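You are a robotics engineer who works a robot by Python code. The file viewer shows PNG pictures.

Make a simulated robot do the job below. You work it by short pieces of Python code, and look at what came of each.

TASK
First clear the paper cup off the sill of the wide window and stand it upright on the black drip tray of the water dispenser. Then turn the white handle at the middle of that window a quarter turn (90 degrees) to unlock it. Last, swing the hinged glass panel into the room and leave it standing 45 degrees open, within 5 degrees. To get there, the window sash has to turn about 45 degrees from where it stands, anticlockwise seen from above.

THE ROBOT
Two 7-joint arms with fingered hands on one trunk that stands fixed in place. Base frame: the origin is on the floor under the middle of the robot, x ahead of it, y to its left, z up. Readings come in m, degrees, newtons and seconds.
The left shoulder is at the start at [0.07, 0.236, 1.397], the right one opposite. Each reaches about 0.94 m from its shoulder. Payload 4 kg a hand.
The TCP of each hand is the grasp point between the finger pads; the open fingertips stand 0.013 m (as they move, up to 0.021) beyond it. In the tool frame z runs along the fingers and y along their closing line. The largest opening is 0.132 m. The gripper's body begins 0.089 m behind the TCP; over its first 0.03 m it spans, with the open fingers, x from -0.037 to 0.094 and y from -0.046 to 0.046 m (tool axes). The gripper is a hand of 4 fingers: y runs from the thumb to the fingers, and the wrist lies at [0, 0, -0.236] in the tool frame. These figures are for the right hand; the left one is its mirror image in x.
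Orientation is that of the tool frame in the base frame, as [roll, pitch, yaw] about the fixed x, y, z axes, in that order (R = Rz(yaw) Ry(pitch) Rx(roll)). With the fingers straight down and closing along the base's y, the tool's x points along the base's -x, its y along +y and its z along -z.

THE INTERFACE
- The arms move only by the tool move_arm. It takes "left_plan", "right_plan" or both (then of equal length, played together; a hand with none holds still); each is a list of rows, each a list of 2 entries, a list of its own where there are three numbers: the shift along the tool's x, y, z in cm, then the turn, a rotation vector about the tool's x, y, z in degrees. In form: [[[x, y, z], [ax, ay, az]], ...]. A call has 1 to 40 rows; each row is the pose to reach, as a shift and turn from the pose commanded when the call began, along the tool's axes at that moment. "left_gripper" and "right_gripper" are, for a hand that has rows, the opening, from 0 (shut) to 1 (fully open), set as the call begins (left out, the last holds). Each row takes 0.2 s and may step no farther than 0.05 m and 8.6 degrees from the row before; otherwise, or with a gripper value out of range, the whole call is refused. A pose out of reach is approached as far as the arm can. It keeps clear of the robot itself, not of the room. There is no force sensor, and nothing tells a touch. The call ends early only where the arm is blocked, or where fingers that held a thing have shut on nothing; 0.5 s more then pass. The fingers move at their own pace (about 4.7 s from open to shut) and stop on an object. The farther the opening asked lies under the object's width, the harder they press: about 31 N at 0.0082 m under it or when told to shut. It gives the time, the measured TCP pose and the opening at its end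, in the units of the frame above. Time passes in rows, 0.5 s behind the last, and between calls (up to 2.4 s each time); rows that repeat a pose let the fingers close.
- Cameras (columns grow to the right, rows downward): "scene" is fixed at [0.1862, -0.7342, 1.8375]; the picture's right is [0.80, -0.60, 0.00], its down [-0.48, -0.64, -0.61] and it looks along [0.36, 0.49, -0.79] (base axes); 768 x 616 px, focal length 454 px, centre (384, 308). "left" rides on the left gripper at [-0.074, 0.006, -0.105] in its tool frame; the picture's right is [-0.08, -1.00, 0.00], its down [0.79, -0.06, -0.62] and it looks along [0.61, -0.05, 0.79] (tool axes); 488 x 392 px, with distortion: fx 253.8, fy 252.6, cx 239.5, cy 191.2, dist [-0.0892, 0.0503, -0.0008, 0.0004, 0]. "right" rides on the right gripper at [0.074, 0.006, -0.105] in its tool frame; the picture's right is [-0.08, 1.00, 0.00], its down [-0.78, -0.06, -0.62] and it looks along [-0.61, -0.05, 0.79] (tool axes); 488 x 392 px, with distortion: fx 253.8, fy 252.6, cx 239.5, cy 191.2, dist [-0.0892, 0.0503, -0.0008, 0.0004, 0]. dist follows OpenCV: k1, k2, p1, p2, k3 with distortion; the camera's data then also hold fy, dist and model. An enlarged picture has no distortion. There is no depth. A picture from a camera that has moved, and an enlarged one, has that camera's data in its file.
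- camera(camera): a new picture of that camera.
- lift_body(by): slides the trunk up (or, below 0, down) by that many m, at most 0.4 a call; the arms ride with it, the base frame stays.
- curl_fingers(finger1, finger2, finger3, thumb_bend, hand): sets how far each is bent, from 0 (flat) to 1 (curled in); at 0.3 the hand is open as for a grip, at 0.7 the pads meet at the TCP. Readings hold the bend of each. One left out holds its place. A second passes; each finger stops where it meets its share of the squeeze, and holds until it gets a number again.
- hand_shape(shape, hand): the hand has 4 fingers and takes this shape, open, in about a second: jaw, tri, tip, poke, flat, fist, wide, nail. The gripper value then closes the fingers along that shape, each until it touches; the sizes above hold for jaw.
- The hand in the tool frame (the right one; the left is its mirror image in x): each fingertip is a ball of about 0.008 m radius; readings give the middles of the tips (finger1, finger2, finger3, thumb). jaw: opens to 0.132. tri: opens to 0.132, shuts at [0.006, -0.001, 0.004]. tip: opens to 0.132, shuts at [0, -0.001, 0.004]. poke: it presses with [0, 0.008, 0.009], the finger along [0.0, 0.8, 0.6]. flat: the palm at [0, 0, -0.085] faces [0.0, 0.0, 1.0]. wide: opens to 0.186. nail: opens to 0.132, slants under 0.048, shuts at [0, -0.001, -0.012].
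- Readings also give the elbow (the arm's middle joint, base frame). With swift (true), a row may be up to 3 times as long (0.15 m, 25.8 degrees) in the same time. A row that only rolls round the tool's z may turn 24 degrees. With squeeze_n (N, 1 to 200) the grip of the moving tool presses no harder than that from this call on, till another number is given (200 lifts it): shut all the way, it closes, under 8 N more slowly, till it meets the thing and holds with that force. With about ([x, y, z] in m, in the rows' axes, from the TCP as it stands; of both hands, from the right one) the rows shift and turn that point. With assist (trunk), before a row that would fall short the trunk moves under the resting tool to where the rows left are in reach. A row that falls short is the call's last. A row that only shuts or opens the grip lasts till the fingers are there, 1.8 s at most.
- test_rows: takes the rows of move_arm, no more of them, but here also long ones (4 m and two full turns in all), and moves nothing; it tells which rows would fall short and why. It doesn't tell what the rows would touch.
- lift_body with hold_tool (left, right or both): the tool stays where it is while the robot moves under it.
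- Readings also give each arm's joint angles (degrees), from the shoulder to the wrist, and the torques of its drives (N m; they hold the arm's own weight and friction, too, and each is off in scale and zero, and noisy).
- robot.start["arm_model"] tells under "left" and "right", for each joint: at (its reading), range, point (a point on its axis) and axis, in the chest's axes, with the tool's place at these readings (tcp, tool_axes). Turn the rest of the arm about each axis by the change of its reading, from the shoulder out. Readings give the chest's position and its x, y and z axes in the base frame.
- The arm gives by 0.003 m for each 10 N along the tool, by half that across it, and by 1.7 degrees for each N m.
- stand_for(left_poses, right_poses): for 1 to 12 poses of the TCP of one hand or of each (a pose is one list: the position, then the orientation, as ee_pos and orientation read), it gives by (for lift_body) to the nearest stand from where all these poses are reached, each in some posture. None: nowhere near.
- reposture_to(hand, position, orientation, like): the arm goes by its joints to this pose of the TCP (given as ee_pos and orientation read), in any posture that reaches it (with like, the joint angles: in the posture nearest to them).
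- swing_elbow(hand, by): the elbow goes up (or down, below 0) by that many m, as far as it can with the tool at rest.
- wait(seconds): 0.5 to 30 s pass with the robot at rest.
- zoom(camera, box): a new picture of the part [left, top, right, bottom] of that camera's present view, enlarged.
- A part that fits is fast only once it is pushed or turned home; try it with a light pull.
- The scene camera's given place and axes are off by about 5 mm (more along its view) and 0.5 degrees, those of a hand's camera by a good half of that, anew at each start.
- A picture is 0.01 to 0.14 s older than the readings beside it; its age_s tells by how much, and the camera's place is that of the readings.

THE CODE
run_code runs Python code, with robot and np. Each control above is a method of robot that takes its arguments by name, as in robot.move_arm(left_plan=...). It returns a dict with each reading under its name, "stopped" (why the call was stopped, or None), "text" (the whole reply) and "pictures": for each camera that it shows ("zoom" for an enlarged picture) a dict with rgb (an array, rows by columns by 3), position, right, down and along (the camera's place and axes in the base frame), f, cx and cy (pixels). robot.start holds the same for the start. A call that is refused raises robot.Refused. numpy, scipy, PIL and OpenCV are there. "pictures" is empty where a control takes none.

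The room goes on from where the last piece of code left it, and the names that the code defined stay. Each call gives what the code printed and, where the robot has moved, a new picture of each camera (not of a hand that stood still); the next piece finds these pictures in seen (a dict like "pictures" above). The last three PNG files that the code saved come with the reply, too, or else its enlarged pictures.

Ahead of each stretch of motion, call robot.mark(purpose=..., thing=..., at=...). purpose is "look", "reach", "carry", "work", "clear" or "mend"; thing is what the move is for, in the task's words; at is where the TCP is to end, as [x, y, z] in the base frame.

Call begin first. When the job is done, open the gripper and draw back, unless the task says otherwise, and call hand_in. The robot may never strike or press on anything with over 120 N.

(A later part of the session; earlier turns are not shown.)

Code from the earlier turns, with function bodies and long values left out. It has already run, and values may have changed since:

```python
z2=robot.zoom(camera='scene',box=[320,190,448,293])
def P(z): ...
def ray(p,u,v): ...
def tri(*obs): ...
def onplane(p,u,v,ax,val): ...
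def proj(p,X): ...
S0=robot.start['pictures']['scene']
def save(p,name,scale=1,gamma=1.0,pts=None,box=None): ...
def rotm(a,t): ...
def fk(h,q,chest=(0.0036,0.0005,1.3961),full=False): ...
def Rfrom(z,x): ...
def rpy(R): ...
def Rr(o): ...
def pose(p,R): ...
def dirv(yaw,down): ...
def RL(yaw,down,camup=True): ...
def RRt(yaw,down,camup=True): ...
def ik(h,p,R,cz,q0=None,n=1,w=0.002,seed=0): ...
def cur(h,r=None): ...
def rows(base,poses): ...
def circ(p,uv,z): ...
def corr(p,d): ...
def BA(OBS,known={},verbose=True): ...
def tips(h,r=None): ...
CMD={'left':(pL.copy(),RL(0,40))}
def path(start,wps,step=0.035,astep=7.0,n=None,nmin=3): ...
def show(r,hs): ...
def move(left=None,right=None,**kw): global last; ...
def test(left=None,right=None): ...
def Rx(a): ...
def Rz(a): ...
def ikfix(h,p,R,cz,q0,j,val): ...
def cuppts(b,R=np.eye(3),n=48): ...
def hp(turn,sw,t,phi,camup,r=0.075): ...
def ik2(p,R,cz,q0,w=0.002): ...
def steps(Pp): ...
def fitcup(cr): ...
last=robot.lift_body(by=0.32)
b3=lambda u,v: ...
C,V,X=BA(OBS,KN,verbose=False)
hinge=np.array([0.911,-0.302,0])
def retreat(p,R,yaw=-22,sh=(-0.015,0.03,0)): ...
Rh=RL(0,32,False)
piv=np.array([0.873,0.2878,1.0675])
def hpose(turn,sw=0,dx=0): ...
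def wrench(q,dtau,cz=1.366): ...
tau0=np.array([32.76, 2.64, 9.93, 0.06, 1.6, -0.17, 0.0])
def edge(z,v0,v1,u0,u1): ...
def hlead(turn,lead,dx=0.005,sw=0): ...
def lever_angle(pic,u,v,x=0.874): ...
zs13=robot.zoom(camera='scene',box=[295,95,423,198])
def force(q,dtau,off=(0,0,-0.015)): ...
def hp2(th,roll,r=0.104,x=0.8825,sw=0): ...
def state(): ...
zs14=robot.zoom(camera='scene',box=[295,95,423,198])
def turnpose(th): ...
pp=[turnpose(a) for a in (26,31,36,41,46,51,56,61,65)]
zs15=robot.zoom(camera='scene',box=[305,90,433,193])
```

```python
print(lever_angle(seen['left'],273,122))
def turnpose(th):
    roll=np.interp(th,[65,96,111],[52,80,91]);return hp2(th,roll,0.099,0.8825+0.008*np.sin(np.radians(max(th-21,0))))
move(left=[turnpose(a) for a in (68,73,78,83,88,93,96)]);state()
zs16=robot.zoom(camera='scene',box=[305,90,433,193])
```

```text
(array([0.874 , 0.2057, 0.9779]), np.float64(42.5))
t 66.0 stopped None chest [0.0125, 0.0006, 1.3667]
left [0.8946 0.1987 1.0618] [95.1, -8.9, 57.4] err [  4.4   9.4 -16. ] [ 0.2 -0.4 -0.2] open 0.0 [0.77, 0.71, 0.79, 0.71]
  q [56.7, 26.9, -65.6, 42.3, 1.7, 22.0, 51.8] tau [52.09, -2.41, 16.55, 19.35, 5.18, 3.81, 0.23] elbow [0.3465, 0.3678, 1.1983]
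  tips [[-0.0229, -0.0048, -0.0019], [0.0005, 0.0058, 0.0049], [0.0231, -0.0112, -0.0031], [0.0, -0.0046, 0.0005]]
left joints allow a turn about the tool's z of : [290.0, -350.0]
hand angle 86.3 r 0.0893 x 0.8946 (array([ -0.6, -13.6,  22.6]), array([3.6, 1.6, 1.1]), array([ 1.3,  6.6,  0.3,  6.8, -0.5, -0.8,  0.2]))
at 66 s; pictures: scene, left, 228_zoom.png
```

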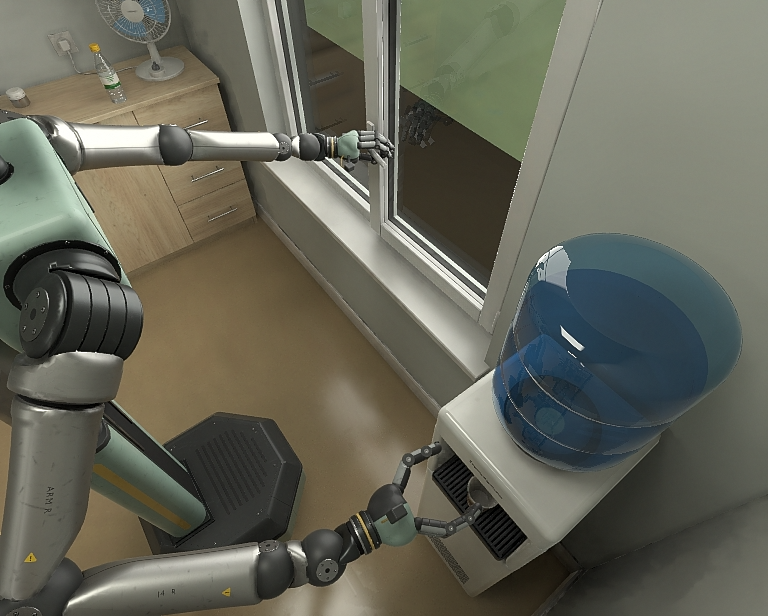

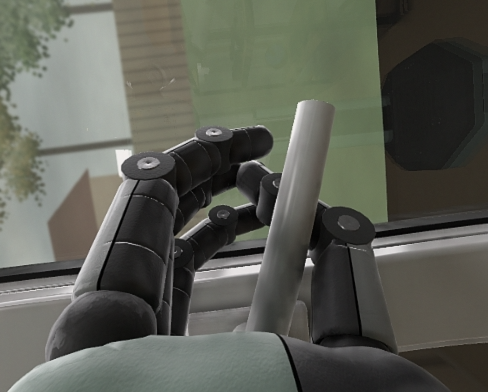

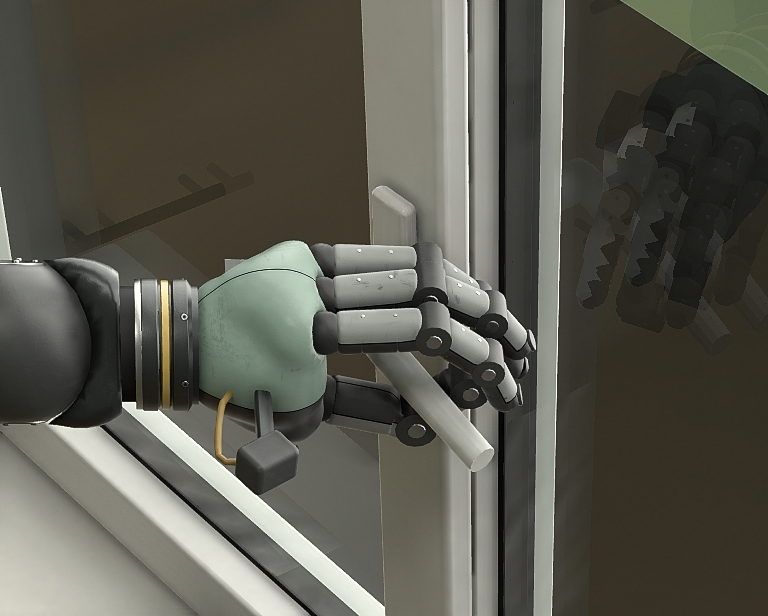

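```python
sL16=seen['left']
T=tri((corr(sL16,C['l']),316,105),(corr(zs16,C['s']),483,460));print(T,np.degrees(np.arctan2(piv[1]-T[0][1],piv[2]-T[0][2])))
print(onplane(corr(zs15,C['s']),401,177,2,1.101),onplane(corr(zs16,C['s']),379,186,2,1.101))
p,R=cur('left');pv=piv+[T[0][0]-0.876,0,0]
print('lever in tool',(R.T@(T[0]-p)).round(4),(R.T@(pv-p)).round(4))
```

```text
(array([0.8618, 0.1707, 1.0304]), [0.0001, 0.0001]) 72.4205888258325
[0.9092 0.3009 1.101 ] [0.8958 0.3009 1.101 ]
lever in tool [-0.0456 -0.0257 -0.0103] [ 0.056  -0.0099 -0.0776]
at 66 s; pictures: none, as the robot has not moved
```

```python
def hp3(a,rad,tan,roll,x=0.8905,sw=0):
    B=Rz(sw);p=np.array([x,piv[1],piv[2]])+Rx(-a)@np.array([0,-tan,-rad])
    return hinge+B@(p-hinge),B@Rx(-roll)@Rh
move(left=[hp3(74,0.093,0.041,82),hp3(78,0.096,0.044,85),hp3(82,0.098,0.046,88),hp3(84,0.098,0.047,90)]);state()
zs17=robot.zoom(camera='scene',box=[305,90,433,193])
```

```text
t 67.5 stopped None chest [0.0111, 0.0034, 1.366]
left [0.8896 0.1987 1.0742] [89.9, -0.3, 58.1] err [ -0.9  13.3 -29.8] [ 0.2 -0.2  0.1] open 0.0038 [0.75, 0.72, 0.77, 0.68]
  q [53.7, 26.5, -59.9, 43.3, 3.1, 24.8, 56.8] tau [71.12, -6.09, 24.43, 29.23, 8.2, 4.94, 0.33] elbow [0.3414, 0.3661, 1.1887]
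  tips [[-0.0234, -0.0013, 0.001], [0.0004, 0.0036, 0.0045], [0.023, -0.0075, 0.0005], [0.0003, -0.0096, 0.0011]]
left joints allow a turn about the tool's z of : [300.0, -340.0]
hand angle 94.3 r 0.0894 x 0.8896 (array([ 21.4, -22.8,  38.6]), array([3.4, 1.5, 1. ]), array([ 1.5,  9.9,  1.8,  9. , -1.2, -0.9,  0.3]))
at 67 s; pictures: scene, left, 231_zoom.png
```

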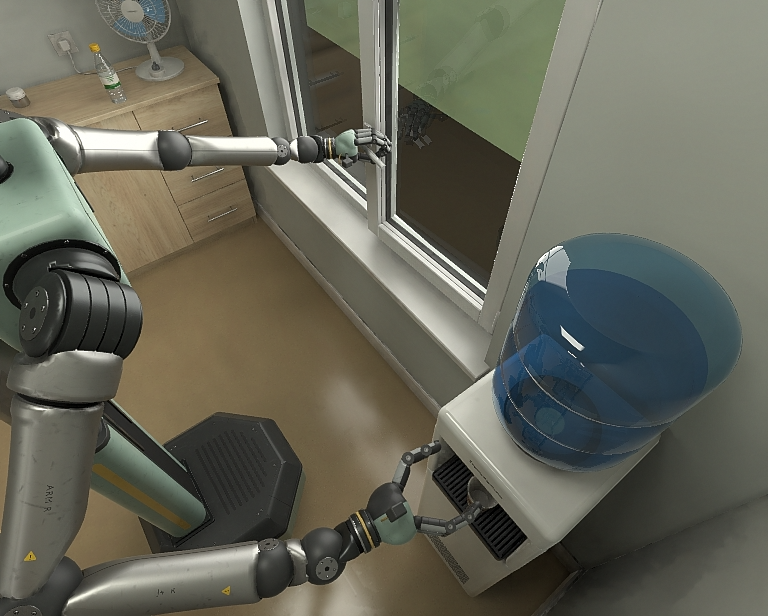

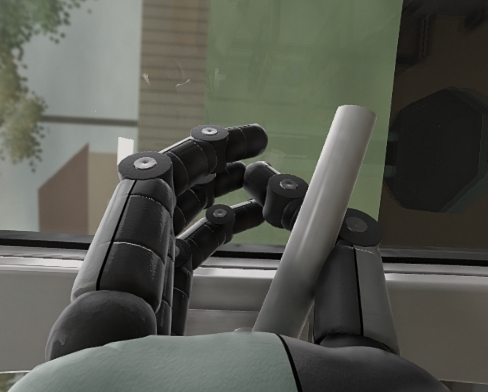

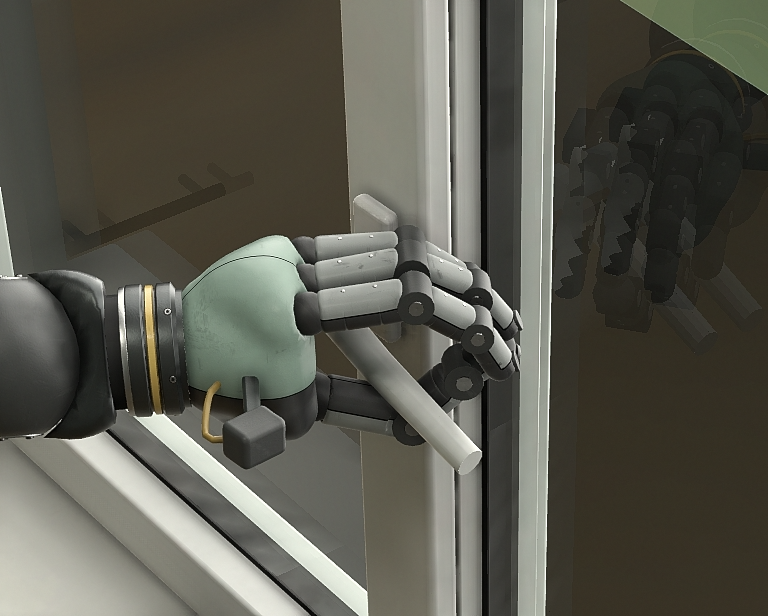

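```python
sL17=seen['left']
T=tri((corr(sL17,C['l']),357,109),(corr(zs17,C['s']),470,462));print(T,np.degrees(np.arctan2(piv[1]-T[0][1],piv[2]-T[0][2])))
print(onplane(corr(zs17,C['s']),359,194,2,1.101))
p,R=cur('left');pv=piv+[T[0][0]-0.879,0,0]
print('lever in tool',(R.T@(T[0]-p)).round(4),(R.T@(pv-p)).round(4));print(tips('left').round(4))
zl17=robot.zoom(camera='left',box=[130,170,390,370]);save(zl17,'a.png',2,0.6);save(zs17,'b.png',3,0.7,box=(250,170,600,490))
```

```text
(array([0.8517, 0.1678, 1.035 ]), [0.0003, 0.0003]) 74.84593194968741
[0.8838 0.301  1.101 ]
lever in tool [-0.0465 -0.0389 -0.0159] [ 0.0524 -0.0068 -0.0844]
[[0.8781 0.1783 1.0728]
 [0.8936 0.1966 1.0778]
 [0.9022 0.218  1.0668]
 [0.8907 0.1984 1.0646]]
at 67 s; pictures: a.png, b.png
```

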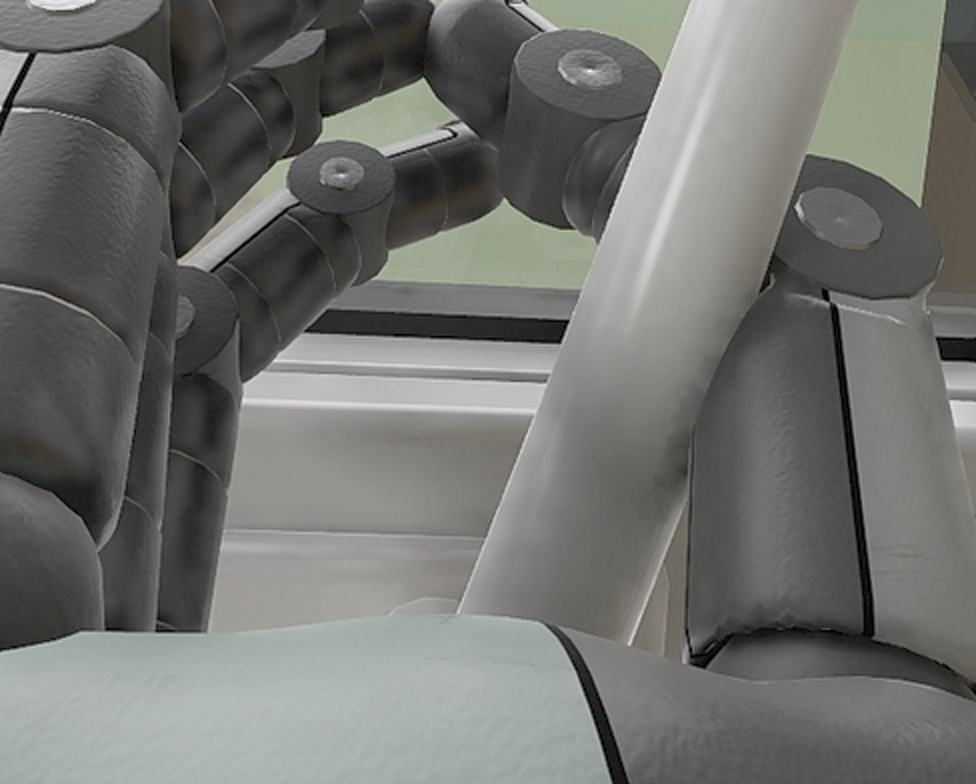

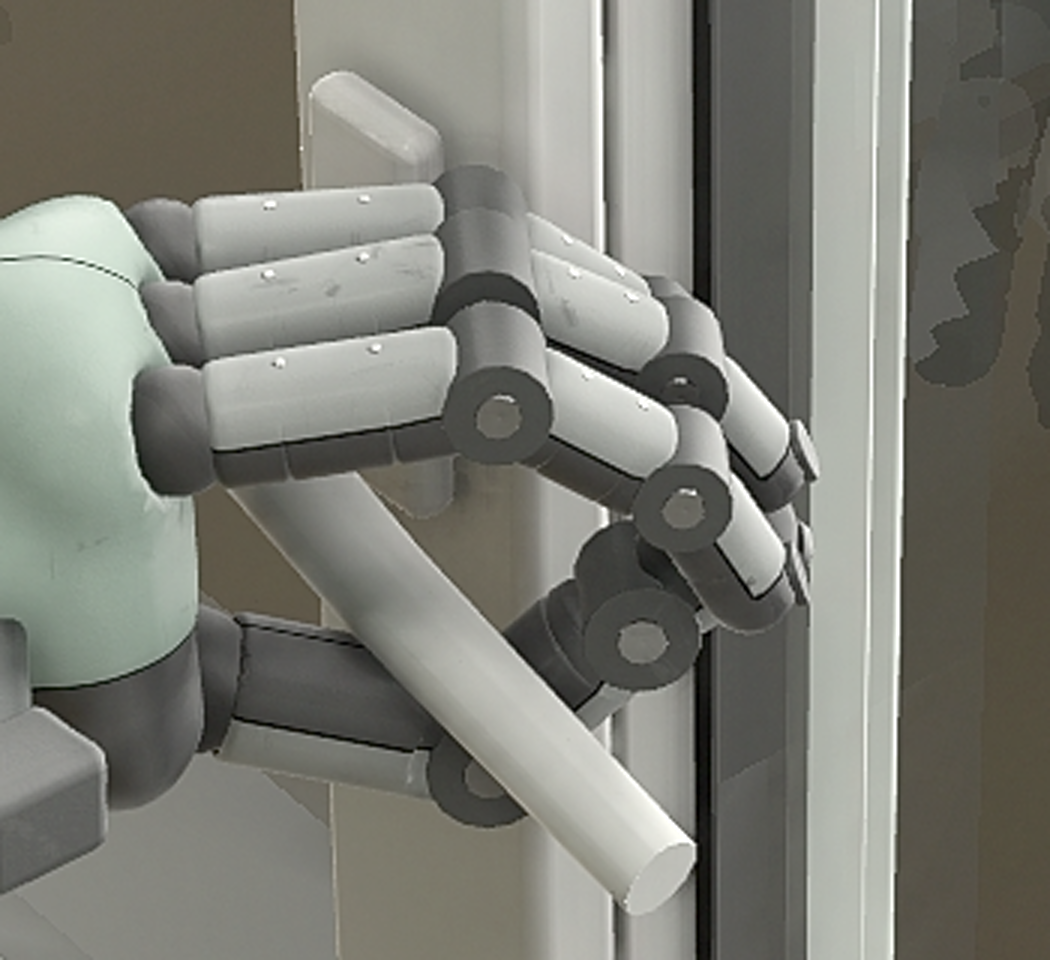

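```python
R90=Rx(-90)@Rh
pp=[(np.array(p),R90) for p in ([0.889,0.188,1.095],[0.887,0.188,1.076],[0.886,0.178,1.067],[0.886,0.168,1.066],[0.886,0.166,1.078],[0.887,0.165,1.092],[0.888,0.164,1.103],[0.888,0.164,1.109])]
test(left=pp)
move(left=pp);state()
zs18=robot.zoom(camera='scene',box=[305,90,433,193])
```

```text
every row is in reach
left fingertips at the last pose, as now bent (base frame): [[0.878, 0.145, 1.108], [0.893, 0.163, 1.113], [0.902, 0.185, 1.101], [0.891, 0.165, 1.099]]
t 69.6 stopped None chest [0.011, 0.0006, 1.3652]
left [0.8887 0.1659 1.0936] [87.9, 0.5, 57.7] err [  0.7   1.9 -15.4] [-1.5 -1.5 -0.3] open 0.0056 [0.72, 0.71, 0.75, 0.67]
  q [53.9, 25.7, -61.5, 46.8, 6.6, 21.8, 58.9] tau [67.99, 2.23, 26.53, 20.47, 8.96, 3.09, -0.11] elbow [0.3389, 0.3611, 1.1855]
  tips [[-0.0232, 0.0032, 0.0023], [0.0002, 0.0057, 0.0038], [0.0231, -0.0034, 0.0021], [-0.0001, -0.0095, -0.0003]]
left joints allow a turn about the tool's z of : [300.0, -350.0]
hand angle 102.1 r 0.1247 x 0.8887 (array([ 17.5, -10.4,  36.3]), array([3.5, 1.6, 0.9]), array([ 1.6,  8.3,  2.2,  7.1, -1.3, -0.7, -0.1]))
at 70 s; pictures: scene, left, 236_zoom.png
```

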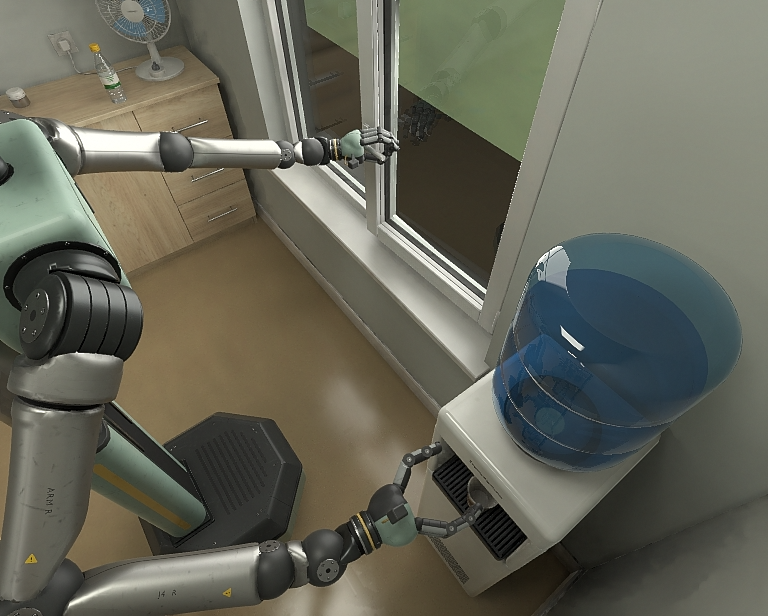

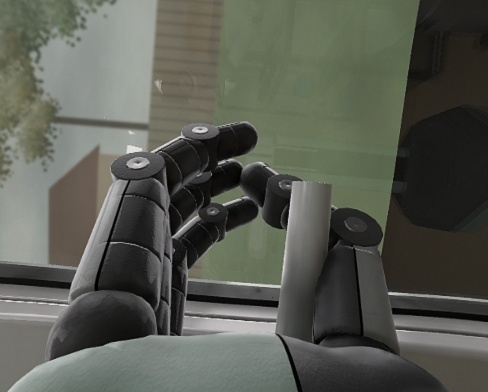

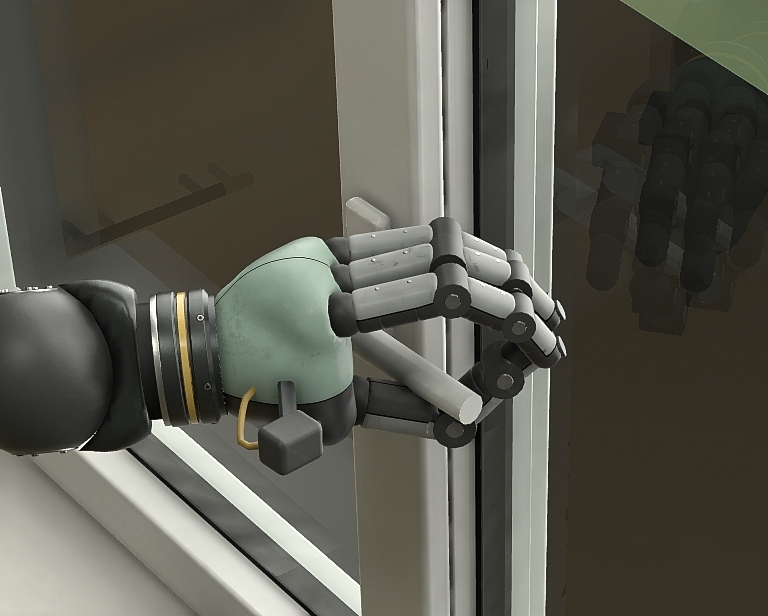

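```python
sL18=seen['left']
T=tri((corr(sL18,C['l']),312,183),(corr(zs18,C['s']),471,408));print(T,np.degrees(np.arctan2(piv[1]-T[0][1],piv[2]-T[0][2])))
print(onplane(corr(zs18,C['s']),352,197,2,1.101))
p,R=cur('left');pv=piv+[T[0][0]-0.880,0,0]
print('lever in tool',(R.T@(T[0]-p)).round(4),(R.T@(pv-p)).round(4));print(tips('left').round(4))
```

```text
(array([0.8503, 0.1646, 1.0678]), [0.0, 0.0]) 90.13951866785948
[0.8795 0.3009 1.101 ]
lever in tool [-0.0214 -0.0248 -0.0327] [ 0.079  -0.0216 -0.1044]
[[0.8782 0.1451 1.0971]
 [0.8919 0.1642 1.0994]
 [0.9029 0.1842 1.0901]
 [0.8886 0.1657 1.0841]]
at 70 s; pictures: none, as the robot has not moved
```

```python
def sp(sw,loc=(0.891,0.206,1.069),t=32):
    B=Rz(sw);return hinge+B@(np.array(loc)-hinge),B@Rx(-90)@RL(0,t,False)
pre=[sp(2.8,(0.911,0.166,1.096)),sp(2.8,(0.909,0.172,1.079)),sp(2.8,(0.903,0.190,1.071)),sp(2.8,(0.896,0.203,1.069))]
n=28;v=np.minimum(1,np.minimum((np.arange(n)+1)/5,(n-np.arange(n)-.5)/10));s=np.cumsum(v)/v.sum()
arc=[sp(2.8+(45-2.8)*a,t=32+4*a) for a in s]
print(steps(pre+arc),arc[-1][0])
test(left=pre+arc+retreat(*arc[-1]))
```

```text
(np.float64(0.020591260281974017), np.float64(1.8190476190476286)) [0.53764762 0.04306811 1.069     ]
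every row is in reach
left fingertips at the last pose, as now bent (base frame): [[0.519, -0.039, 1.072], [0.525, -0.017, 1.075], [0.528, 0.006, 1.066], [0.521, -0.016, 1.06]]
at 70 s; pictures: scene
```

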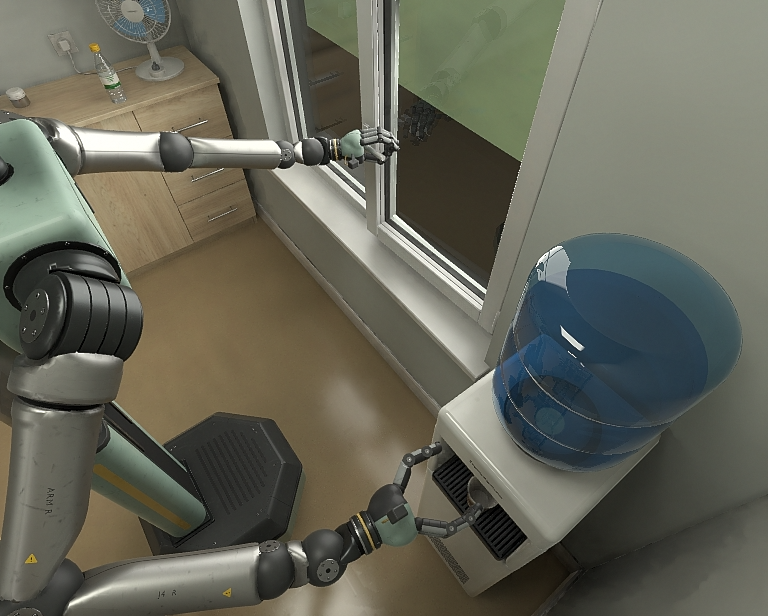

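```python
robot.mark(purpose='work',thing='hinged glass panel',at=arc[-1][0].tolist())
move(left=pre+arc)
zs19=robot.zoom(camera='scene',box=[230,200,358,303])
```

```text
t 72.6 stopped stopped in row 13 (left hand): the held thing left the tool; the commanded pose is now the measured one chest [0.0014, -0.0016, 1.367]
left [0.7595 0.1841 1.0702] [90.2, -0.1, 72.1] err [221.9 141.    1.2] [  0.1   0.2 -26.9] open 0.0001 [0.78, 0.68, 0.79, 0.76]
  q [34.1, 40.9, -59.8, 87.2, 23.2, -9.1, 51.3] tau [22.53, 6.0, 11.0, 7.64, 1.38, 0.54, 0.03] elbow [0.2386, 0.4412, 1.1451]
  tips [[-0.0227, -0.0087, -0.0014], [-0.0004, 0.011, 0.0071], [0.0231, -0.0108, -0.0015], [0.0006, 0.0024, -0.0021]]
left joints allow a turn about the tool's z of : [260.0, -180.0]
stopped in row 13 (left hand) : the held thing left the tool; the commanded pose is now the measured one
at 73 s; pictures: scene, right, left, 241_zoom.png
```

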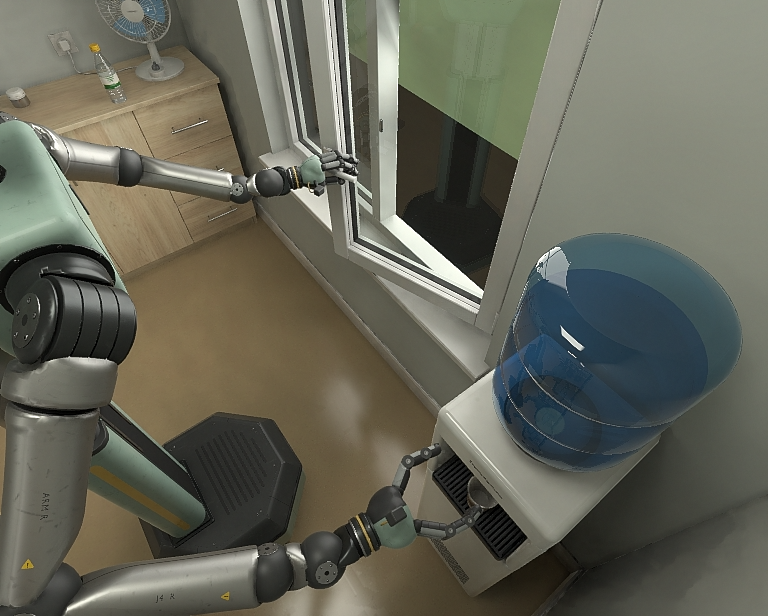

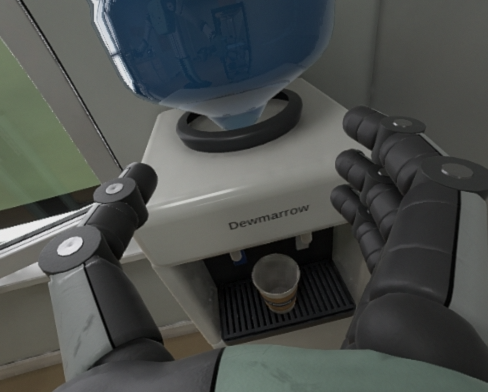

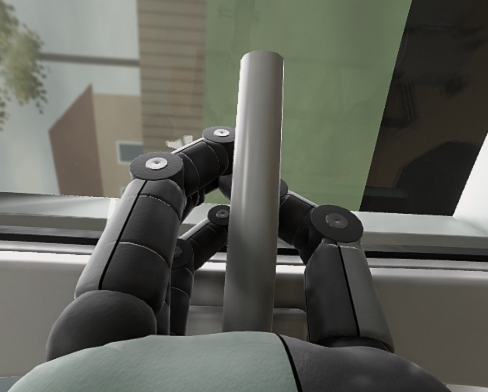

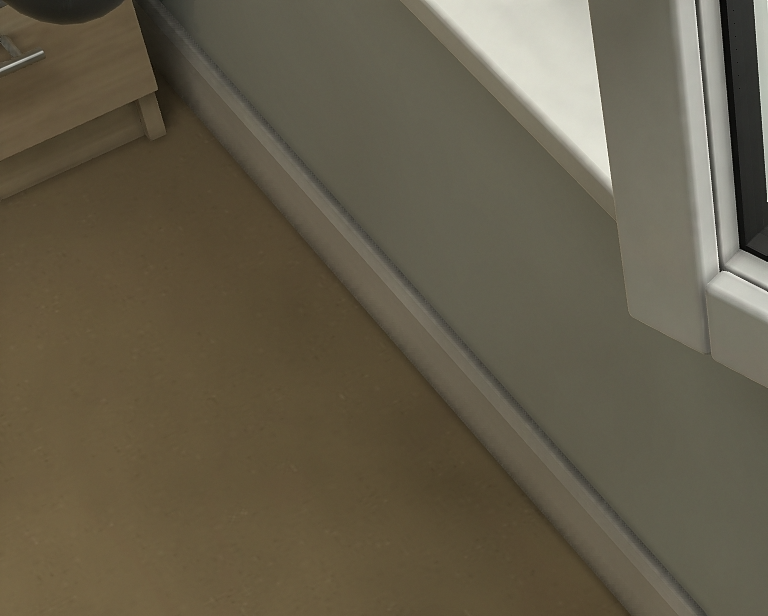

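```python
CMD['left']=cur('left')
c0=onplane(corr(z2,C['s']),324,213,2,0.668)
def sashang(z,u,v):
    c=onplane(corr(z,C['s']),u,v,2,0.668);a=c-hinge;b=c0-hinge
    return np.degrees(np.arctan2(a[1],a[0])-np.arctan2(b[1],b[0])).round(2),np.hypot(*a[:2]).round(4),np.hypot(*b[:2]).round(4)
print(sashang(zs19,631,315))
a=CMD['left'][0]-hinge;b=np.array([0.891,0.206,0])-hinge
sw0=np.degrees(np.arctan2(a[1],a[0])-np.arctan2(b[1],b[0]));print(sw0)
n=21;v=np.minimum(1,np.minimum((np.arange(n)+1)/5,(n-np.arange(n)-.5)/10));s=np.cumsum(v)/v.sum()
arc=[sp(sw0+(44.5-sw0)*a,t=33.1+3*a) for a in s]
print(steps(arc));test(left=arc+retreat(*arc[-1]))
```

```text
(np.float64(18.15), np.float64(0.6171), np.float64(0.6176))
15.055815442861308
(np.float64(0.018660553069052115), np.float64(1.8888703255099122))
every row is in reach
left fingertips at the last pose, as now bent (base frame): [[0.515, -0.036, 1.061], [0.529, -0.015, 1.08], [0.526, 0.009, 1.057], [0.52, -0.013, 1.072]]
at 73 s; pictures: scene
```

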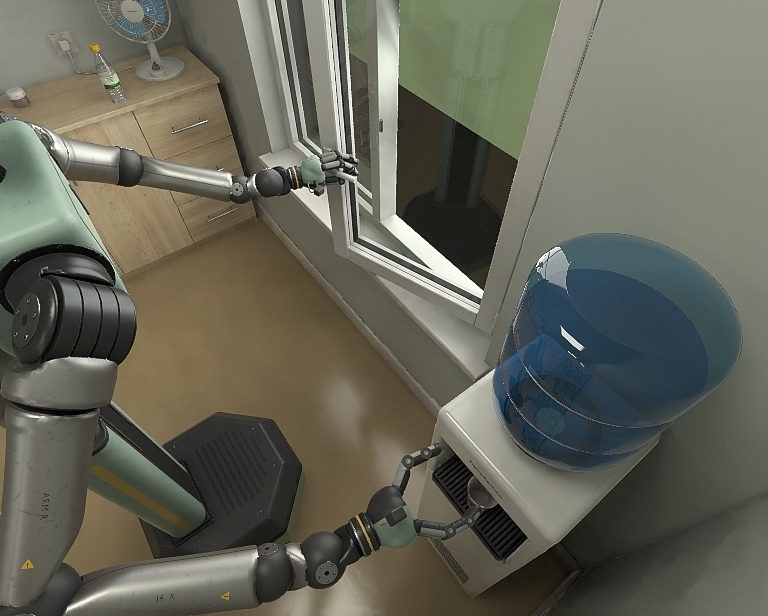

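```python
n=28;v=np.minimum(1,np.minimum((np.arange(n)+3)/10,(n-np.arange(n)-.5)/13));s=np.cumsum(v)/v.sum()
arc=[sp(sw0+(43.6-sw0)*a,t=33.1+3*a) for a in s];print(steps(arc))
robot.mark(purpose='work',thing='hinged glass panel',at=arc[-1][0].tolist())
r=move(left=arc)
if r['stopped']: CMD['left']=cur('left')
print(proj(corr(S0,C['s']),hinge+Rz(45)@(c0-hinge)))
zs20=robot.zoom(camera='scene',box=[260,255,388,358])
```

```text
(np.float64(0.013543801775331902), np.float64(1.3659991741785422))
t 78.8 stopped None chest [0.0015, -0.0025, 1.367]
left [0.5466 0.0511 1.0682] [90.0, 0.1, 97.1] err [ 0.4 -1.  -0.8] [-0.1 -0.  -0.4] open 0.0001 [0.72, 0.69, 0.72, 0.7]
  q [1.1, 7.1, -58.7, 109.1, 67.6, -9.5, -10.6] tau [9.27, -4.95, 1.22, 10.97, -0.45, 0.81, 0.0] elbow [0.093, 0.2518, 1.0184]
  tips [[-0.0231, 0.003, 0.0051], [-0.0003, 0.0091, 0.0072], [0.0234, 0.0028, 0.0049], [-0.0004, -0.0044, 0.0034]]
left joints allow a turn about the tool's z of : [160.0, -170.0]
[[296.39844216 312.61197272]]
at 79 s; pictures: scene, left, 246_zoom.png
```

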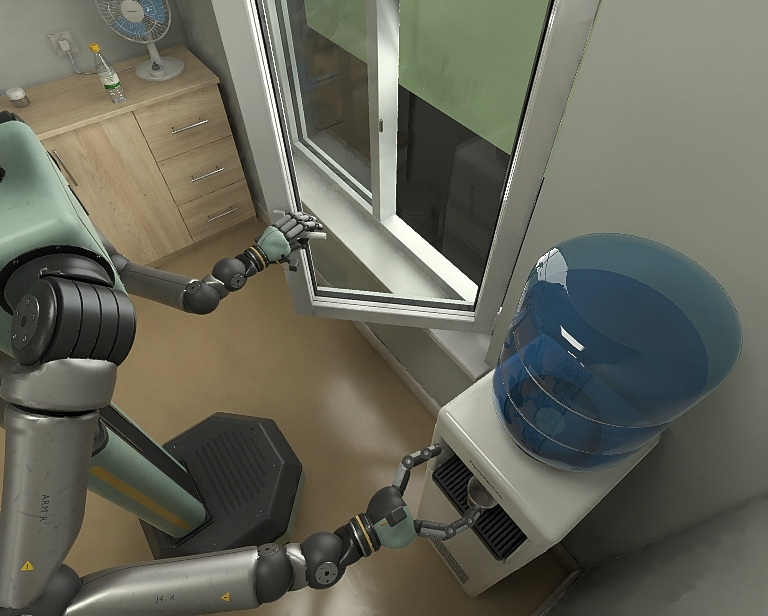

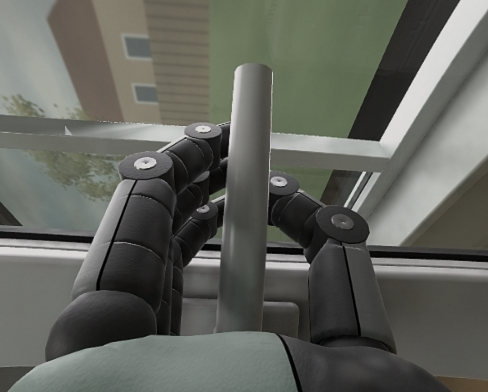

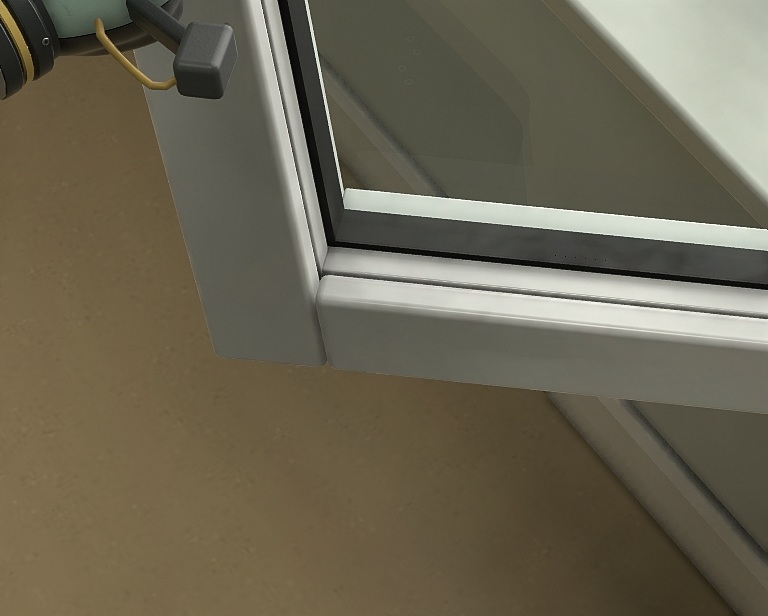

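```python
print(sashang(zs20,216,354))
zz=corr(zs20,C['s']);a=onplane(zz,340,368,2,0.668)-onplane(zz,760,412,2,0.668);print('rail direction',np.degrees(np.arctan2(-a[0],a[1])))
p,R=CMD['left']
nrm=np.array([-.707,-.707,0]);lev=hinge+Rz(45)@(np.array([0.874,0.2,1.067])-hinge)
for yaw,sh in ((-22,(-0.015,0.03,0)),(-35,(-0.02,0.05,0)),(-45,(-0.02,0.07,0)),(-45,(-0.03,0.09,0)),(-55,(-0.03,0.12,0)),(-55,(-0.03,0.12,-0.04))):
    rr=retreat(p,R,yaw,sh)
    cl=[]
    for pp_,RR_ in rr:
        pts=pp_+np.array([[0.04,0,0.013],[0.06,0,-0.11],[0.05,0,-0.236]])@RR_.T;cl.append(((pts-lev)@nrm).round(3))
    print(yaw,sh,rr[-1][0].round(3),cl,robot.test_rows(left_plan=rows(CMD['left'],rr))['text'].split('\n')[0][:120])
```

```text
(np.float64(45.59), np.float64(0.6175), np.float64(0.6176))
rail direction 45.57473462346819
-22 (-0.015, 0.03, 0) [ 0.526 -0.008  1.069] [array([-0.051,  0.023,  0.119]), array([-0.034,  0.026,  0.111]), array([-0.014,  0.032,  0.104])] every row is in reach
-35 (-0.02, 0.05, 0) [ 0.502 -0.038  1.069] [array([-0.043,  0.023,  0.113]), array([-0.013,  0.03 ,  0.1  ]), array([0.024, 0.041, 0.089])] every row is in reach
-45 (-0.02, 0.07, 0) [ 0.479 -0.052  1.069] [array([-0.038,  0.022,  0.107]), array([0.001, 0.03 , 0.088]), array([0.05 , 0.047, 0.073])] every row is in reach
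-45 (-0.03, 0.09, 0) [ 0.469 -0.032  1.069] [array([-0.04 ,  0.019,  0.104]), array([-0.004,  0.026,  0.084]), array([0.043, 0.039, 0.066])] every row is in reach
-55 (-0.03, 0.12, 0) [ 0.442 -0.033  1.069] [array([-0.037,  0.016,  0.096]), array([0.008, 0.023, 0.068]), array([0.065, 0.04 , 0.044])] every row is in reach
-55 (-0.03, 0.12, -0.04) [ 0.442 -0.033  1.029] [array([-0.037,  0.016,  0.096]), array([0.008, 0.023, 0.068]), array([0.065, 0.04 , 0.044])] every row is in reach
at 79 s; pictures: scene
```

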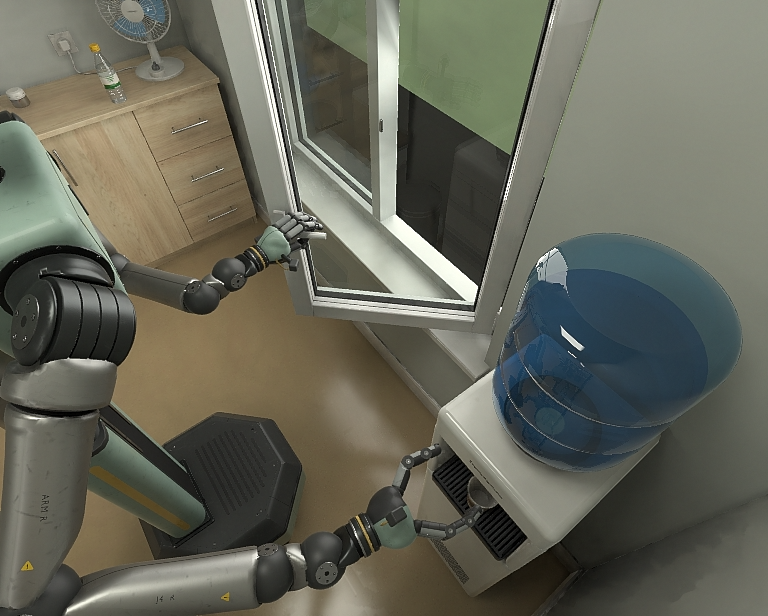

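```python
for yaw,sh in ((-50,(-0.045,0.05,0)),(-50,(-0.035,0.05,0)),(-48,(-0.025,0.055,0)),(-45,(-0.02,0.07,0))):
    out=path(CMD['left'],retreat(*CMD['left'],yaw,sh),step=0.025,astep=6)
    t=robot.test_rows(left_plan=rows(CMD['left'],out))['text'].split('\n')[0];print(yaw,sh,t[:150])
    if t.startswith('every'):break
robot.mark(purpose='clear',thing='white handle',at=out[-1][0].tolist())
move(left=[CMD['left']],left_gripper=0.45)
zs21=robot.zoom(camera='scene',box=[240,190,368,293])
```

```text
-50 (-0.045, 0.05, 0) every row is in reach
t 80.7 stopped None chest [0.0014, -0.0027, 1.367]
left [0.5471 0.0527 1.0688] [89.9, 0.1, 97.1] err [ 0.9  0.6 -0.2] [-0.1 -0.1 -0.4] open 0.0593 [0.52, 0.52, 0.52, 0.52]
  q [1.1, 7.2, -58.7, 109.3, 67.5, -9.6, -10.6] tau [8.6, -3.99, 1.69, 11.52, -0.52, 0.73, -0.04] elbow [0.0935, 0.2556, 1.019]
  tips [[-0.0236, 0.038, 0.0059], [0.0004, 0.0376, 0.0042], [0.0224, 0.0376, 0.0056], [0.0007, -0.0389, 0.0046]]
left joints allow a turn about the tool's z of : [160.0, -170.0]
at 81 s; pictures: scene, left, 257_zoom.png
```

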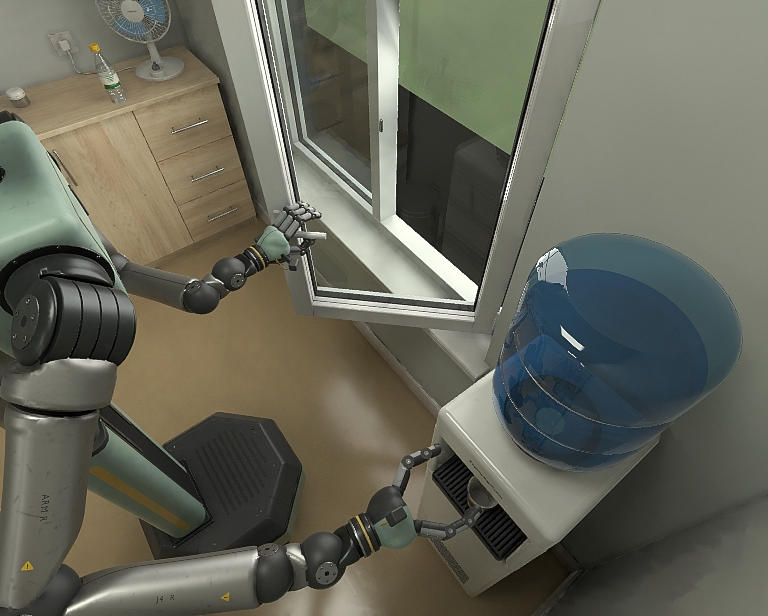

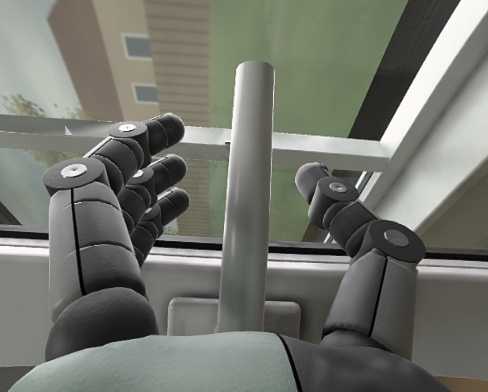

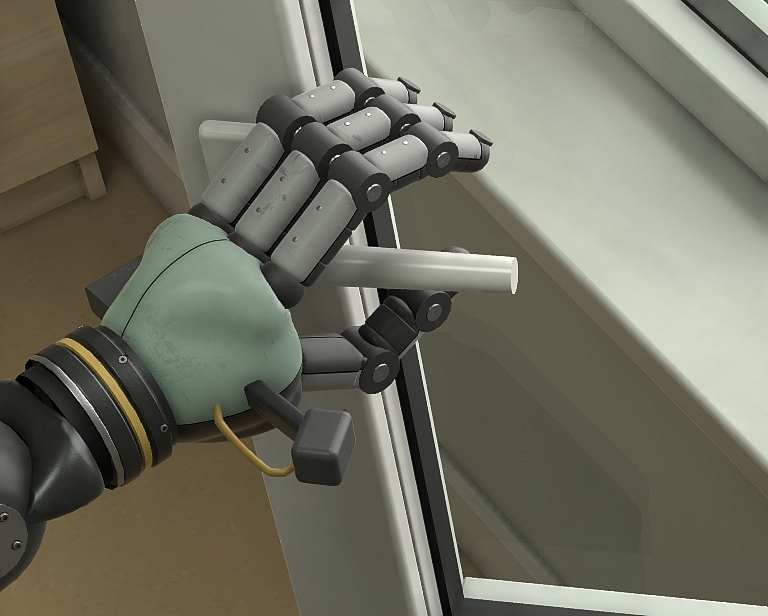

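```python
move(left=out,left_gripper=0.75)
zs22=robot.zoom(camera='scene',box=[260,255,388,358]);zs23=robot.zoom(camera='scene',box=[220,190,380,320]);zr23=robot.zoom(camera='right',box=[200,215,370,352])
```

```text
t 83.2 stopped None chest [0.0001, -0.0019, 1.3666]
left [ 0.4411 -0.088   1.069 ] [90.2, 0.0, 47.5] err [-0.1  0.2  0. ] [ 0.1  0.1 -0. ] open 0.0979 [0.4, 0.4, 0.4, 0.41]
  q [7.7, 32.0, -69.7, 122.3, 28.6, -12.6, 13.6] tau [9.41, 1.39, 4.93, 11.69, 0.35, 0.82, 0.0] elbow [0.1213, 0.3932, 1.0601]
  tips [[-0.0224, 0.0571, 0.0067], [-0.0004, 0.0573, 0.0058], [0.0227, 0.0568, 0.0067], [0.0006, -0.0583, 0.0042]]
left joints allow a turn about the tool's z of : [190.0, -170.0]
at 83 s; pictures: scene, left, 260_zoom.png, 261_zoom.png, 262_zoom.png
```

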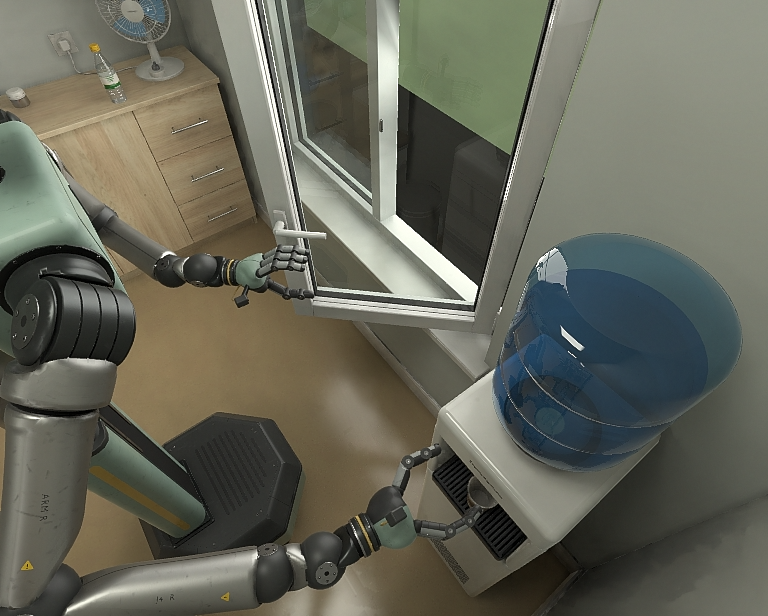

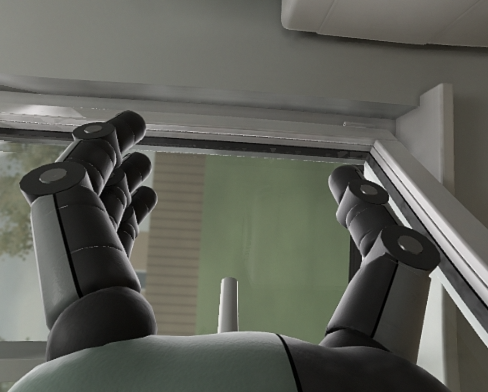

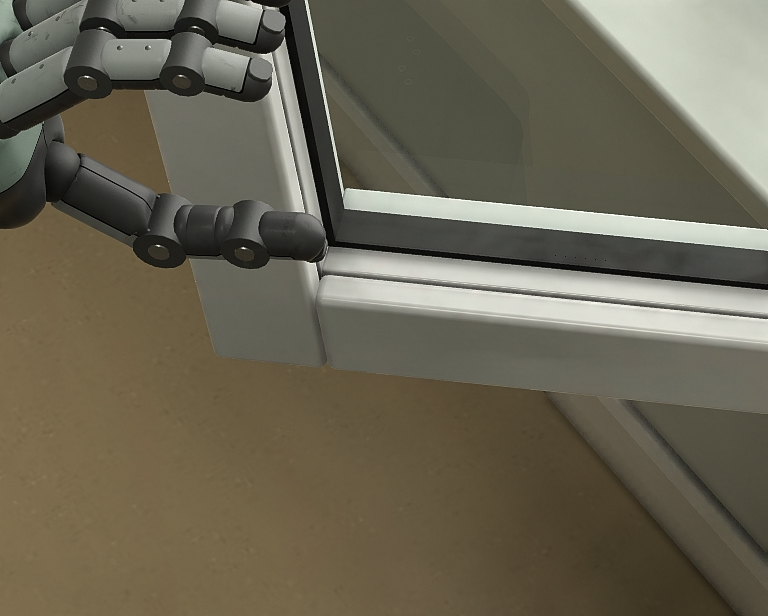

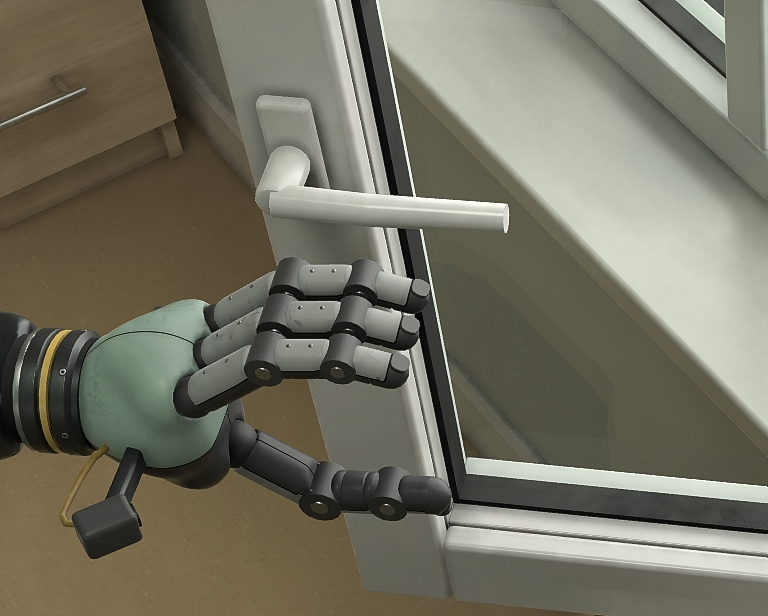

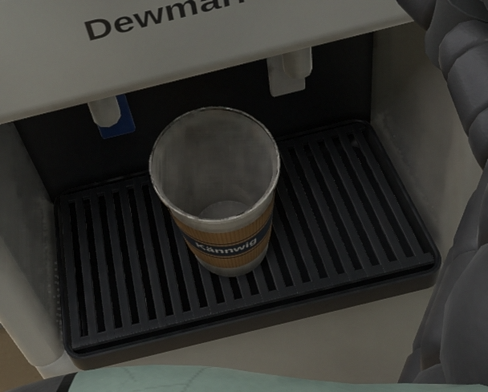

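```python
print(sashang(zs22,216,354))
T=tri((corr(seen['left'],C['l']),229,280),(corr(zs23,C['s']),506,218));print(T,'handle',90+np.degrees(np.arcsin((T[0][2]-1.0675)/0.121)))
```

```text
(np.float64(45.59), np.float64(0.6175), np.float64(0.6176))
(array([ 0.55  , -0.0053,  1.0685]), [0.0011, 0.0011]) handle 90.4735242294458
at 83 s; pictures: none, as the robot has not moved
```

Request:
hand_in()

```text
Handed in.
```

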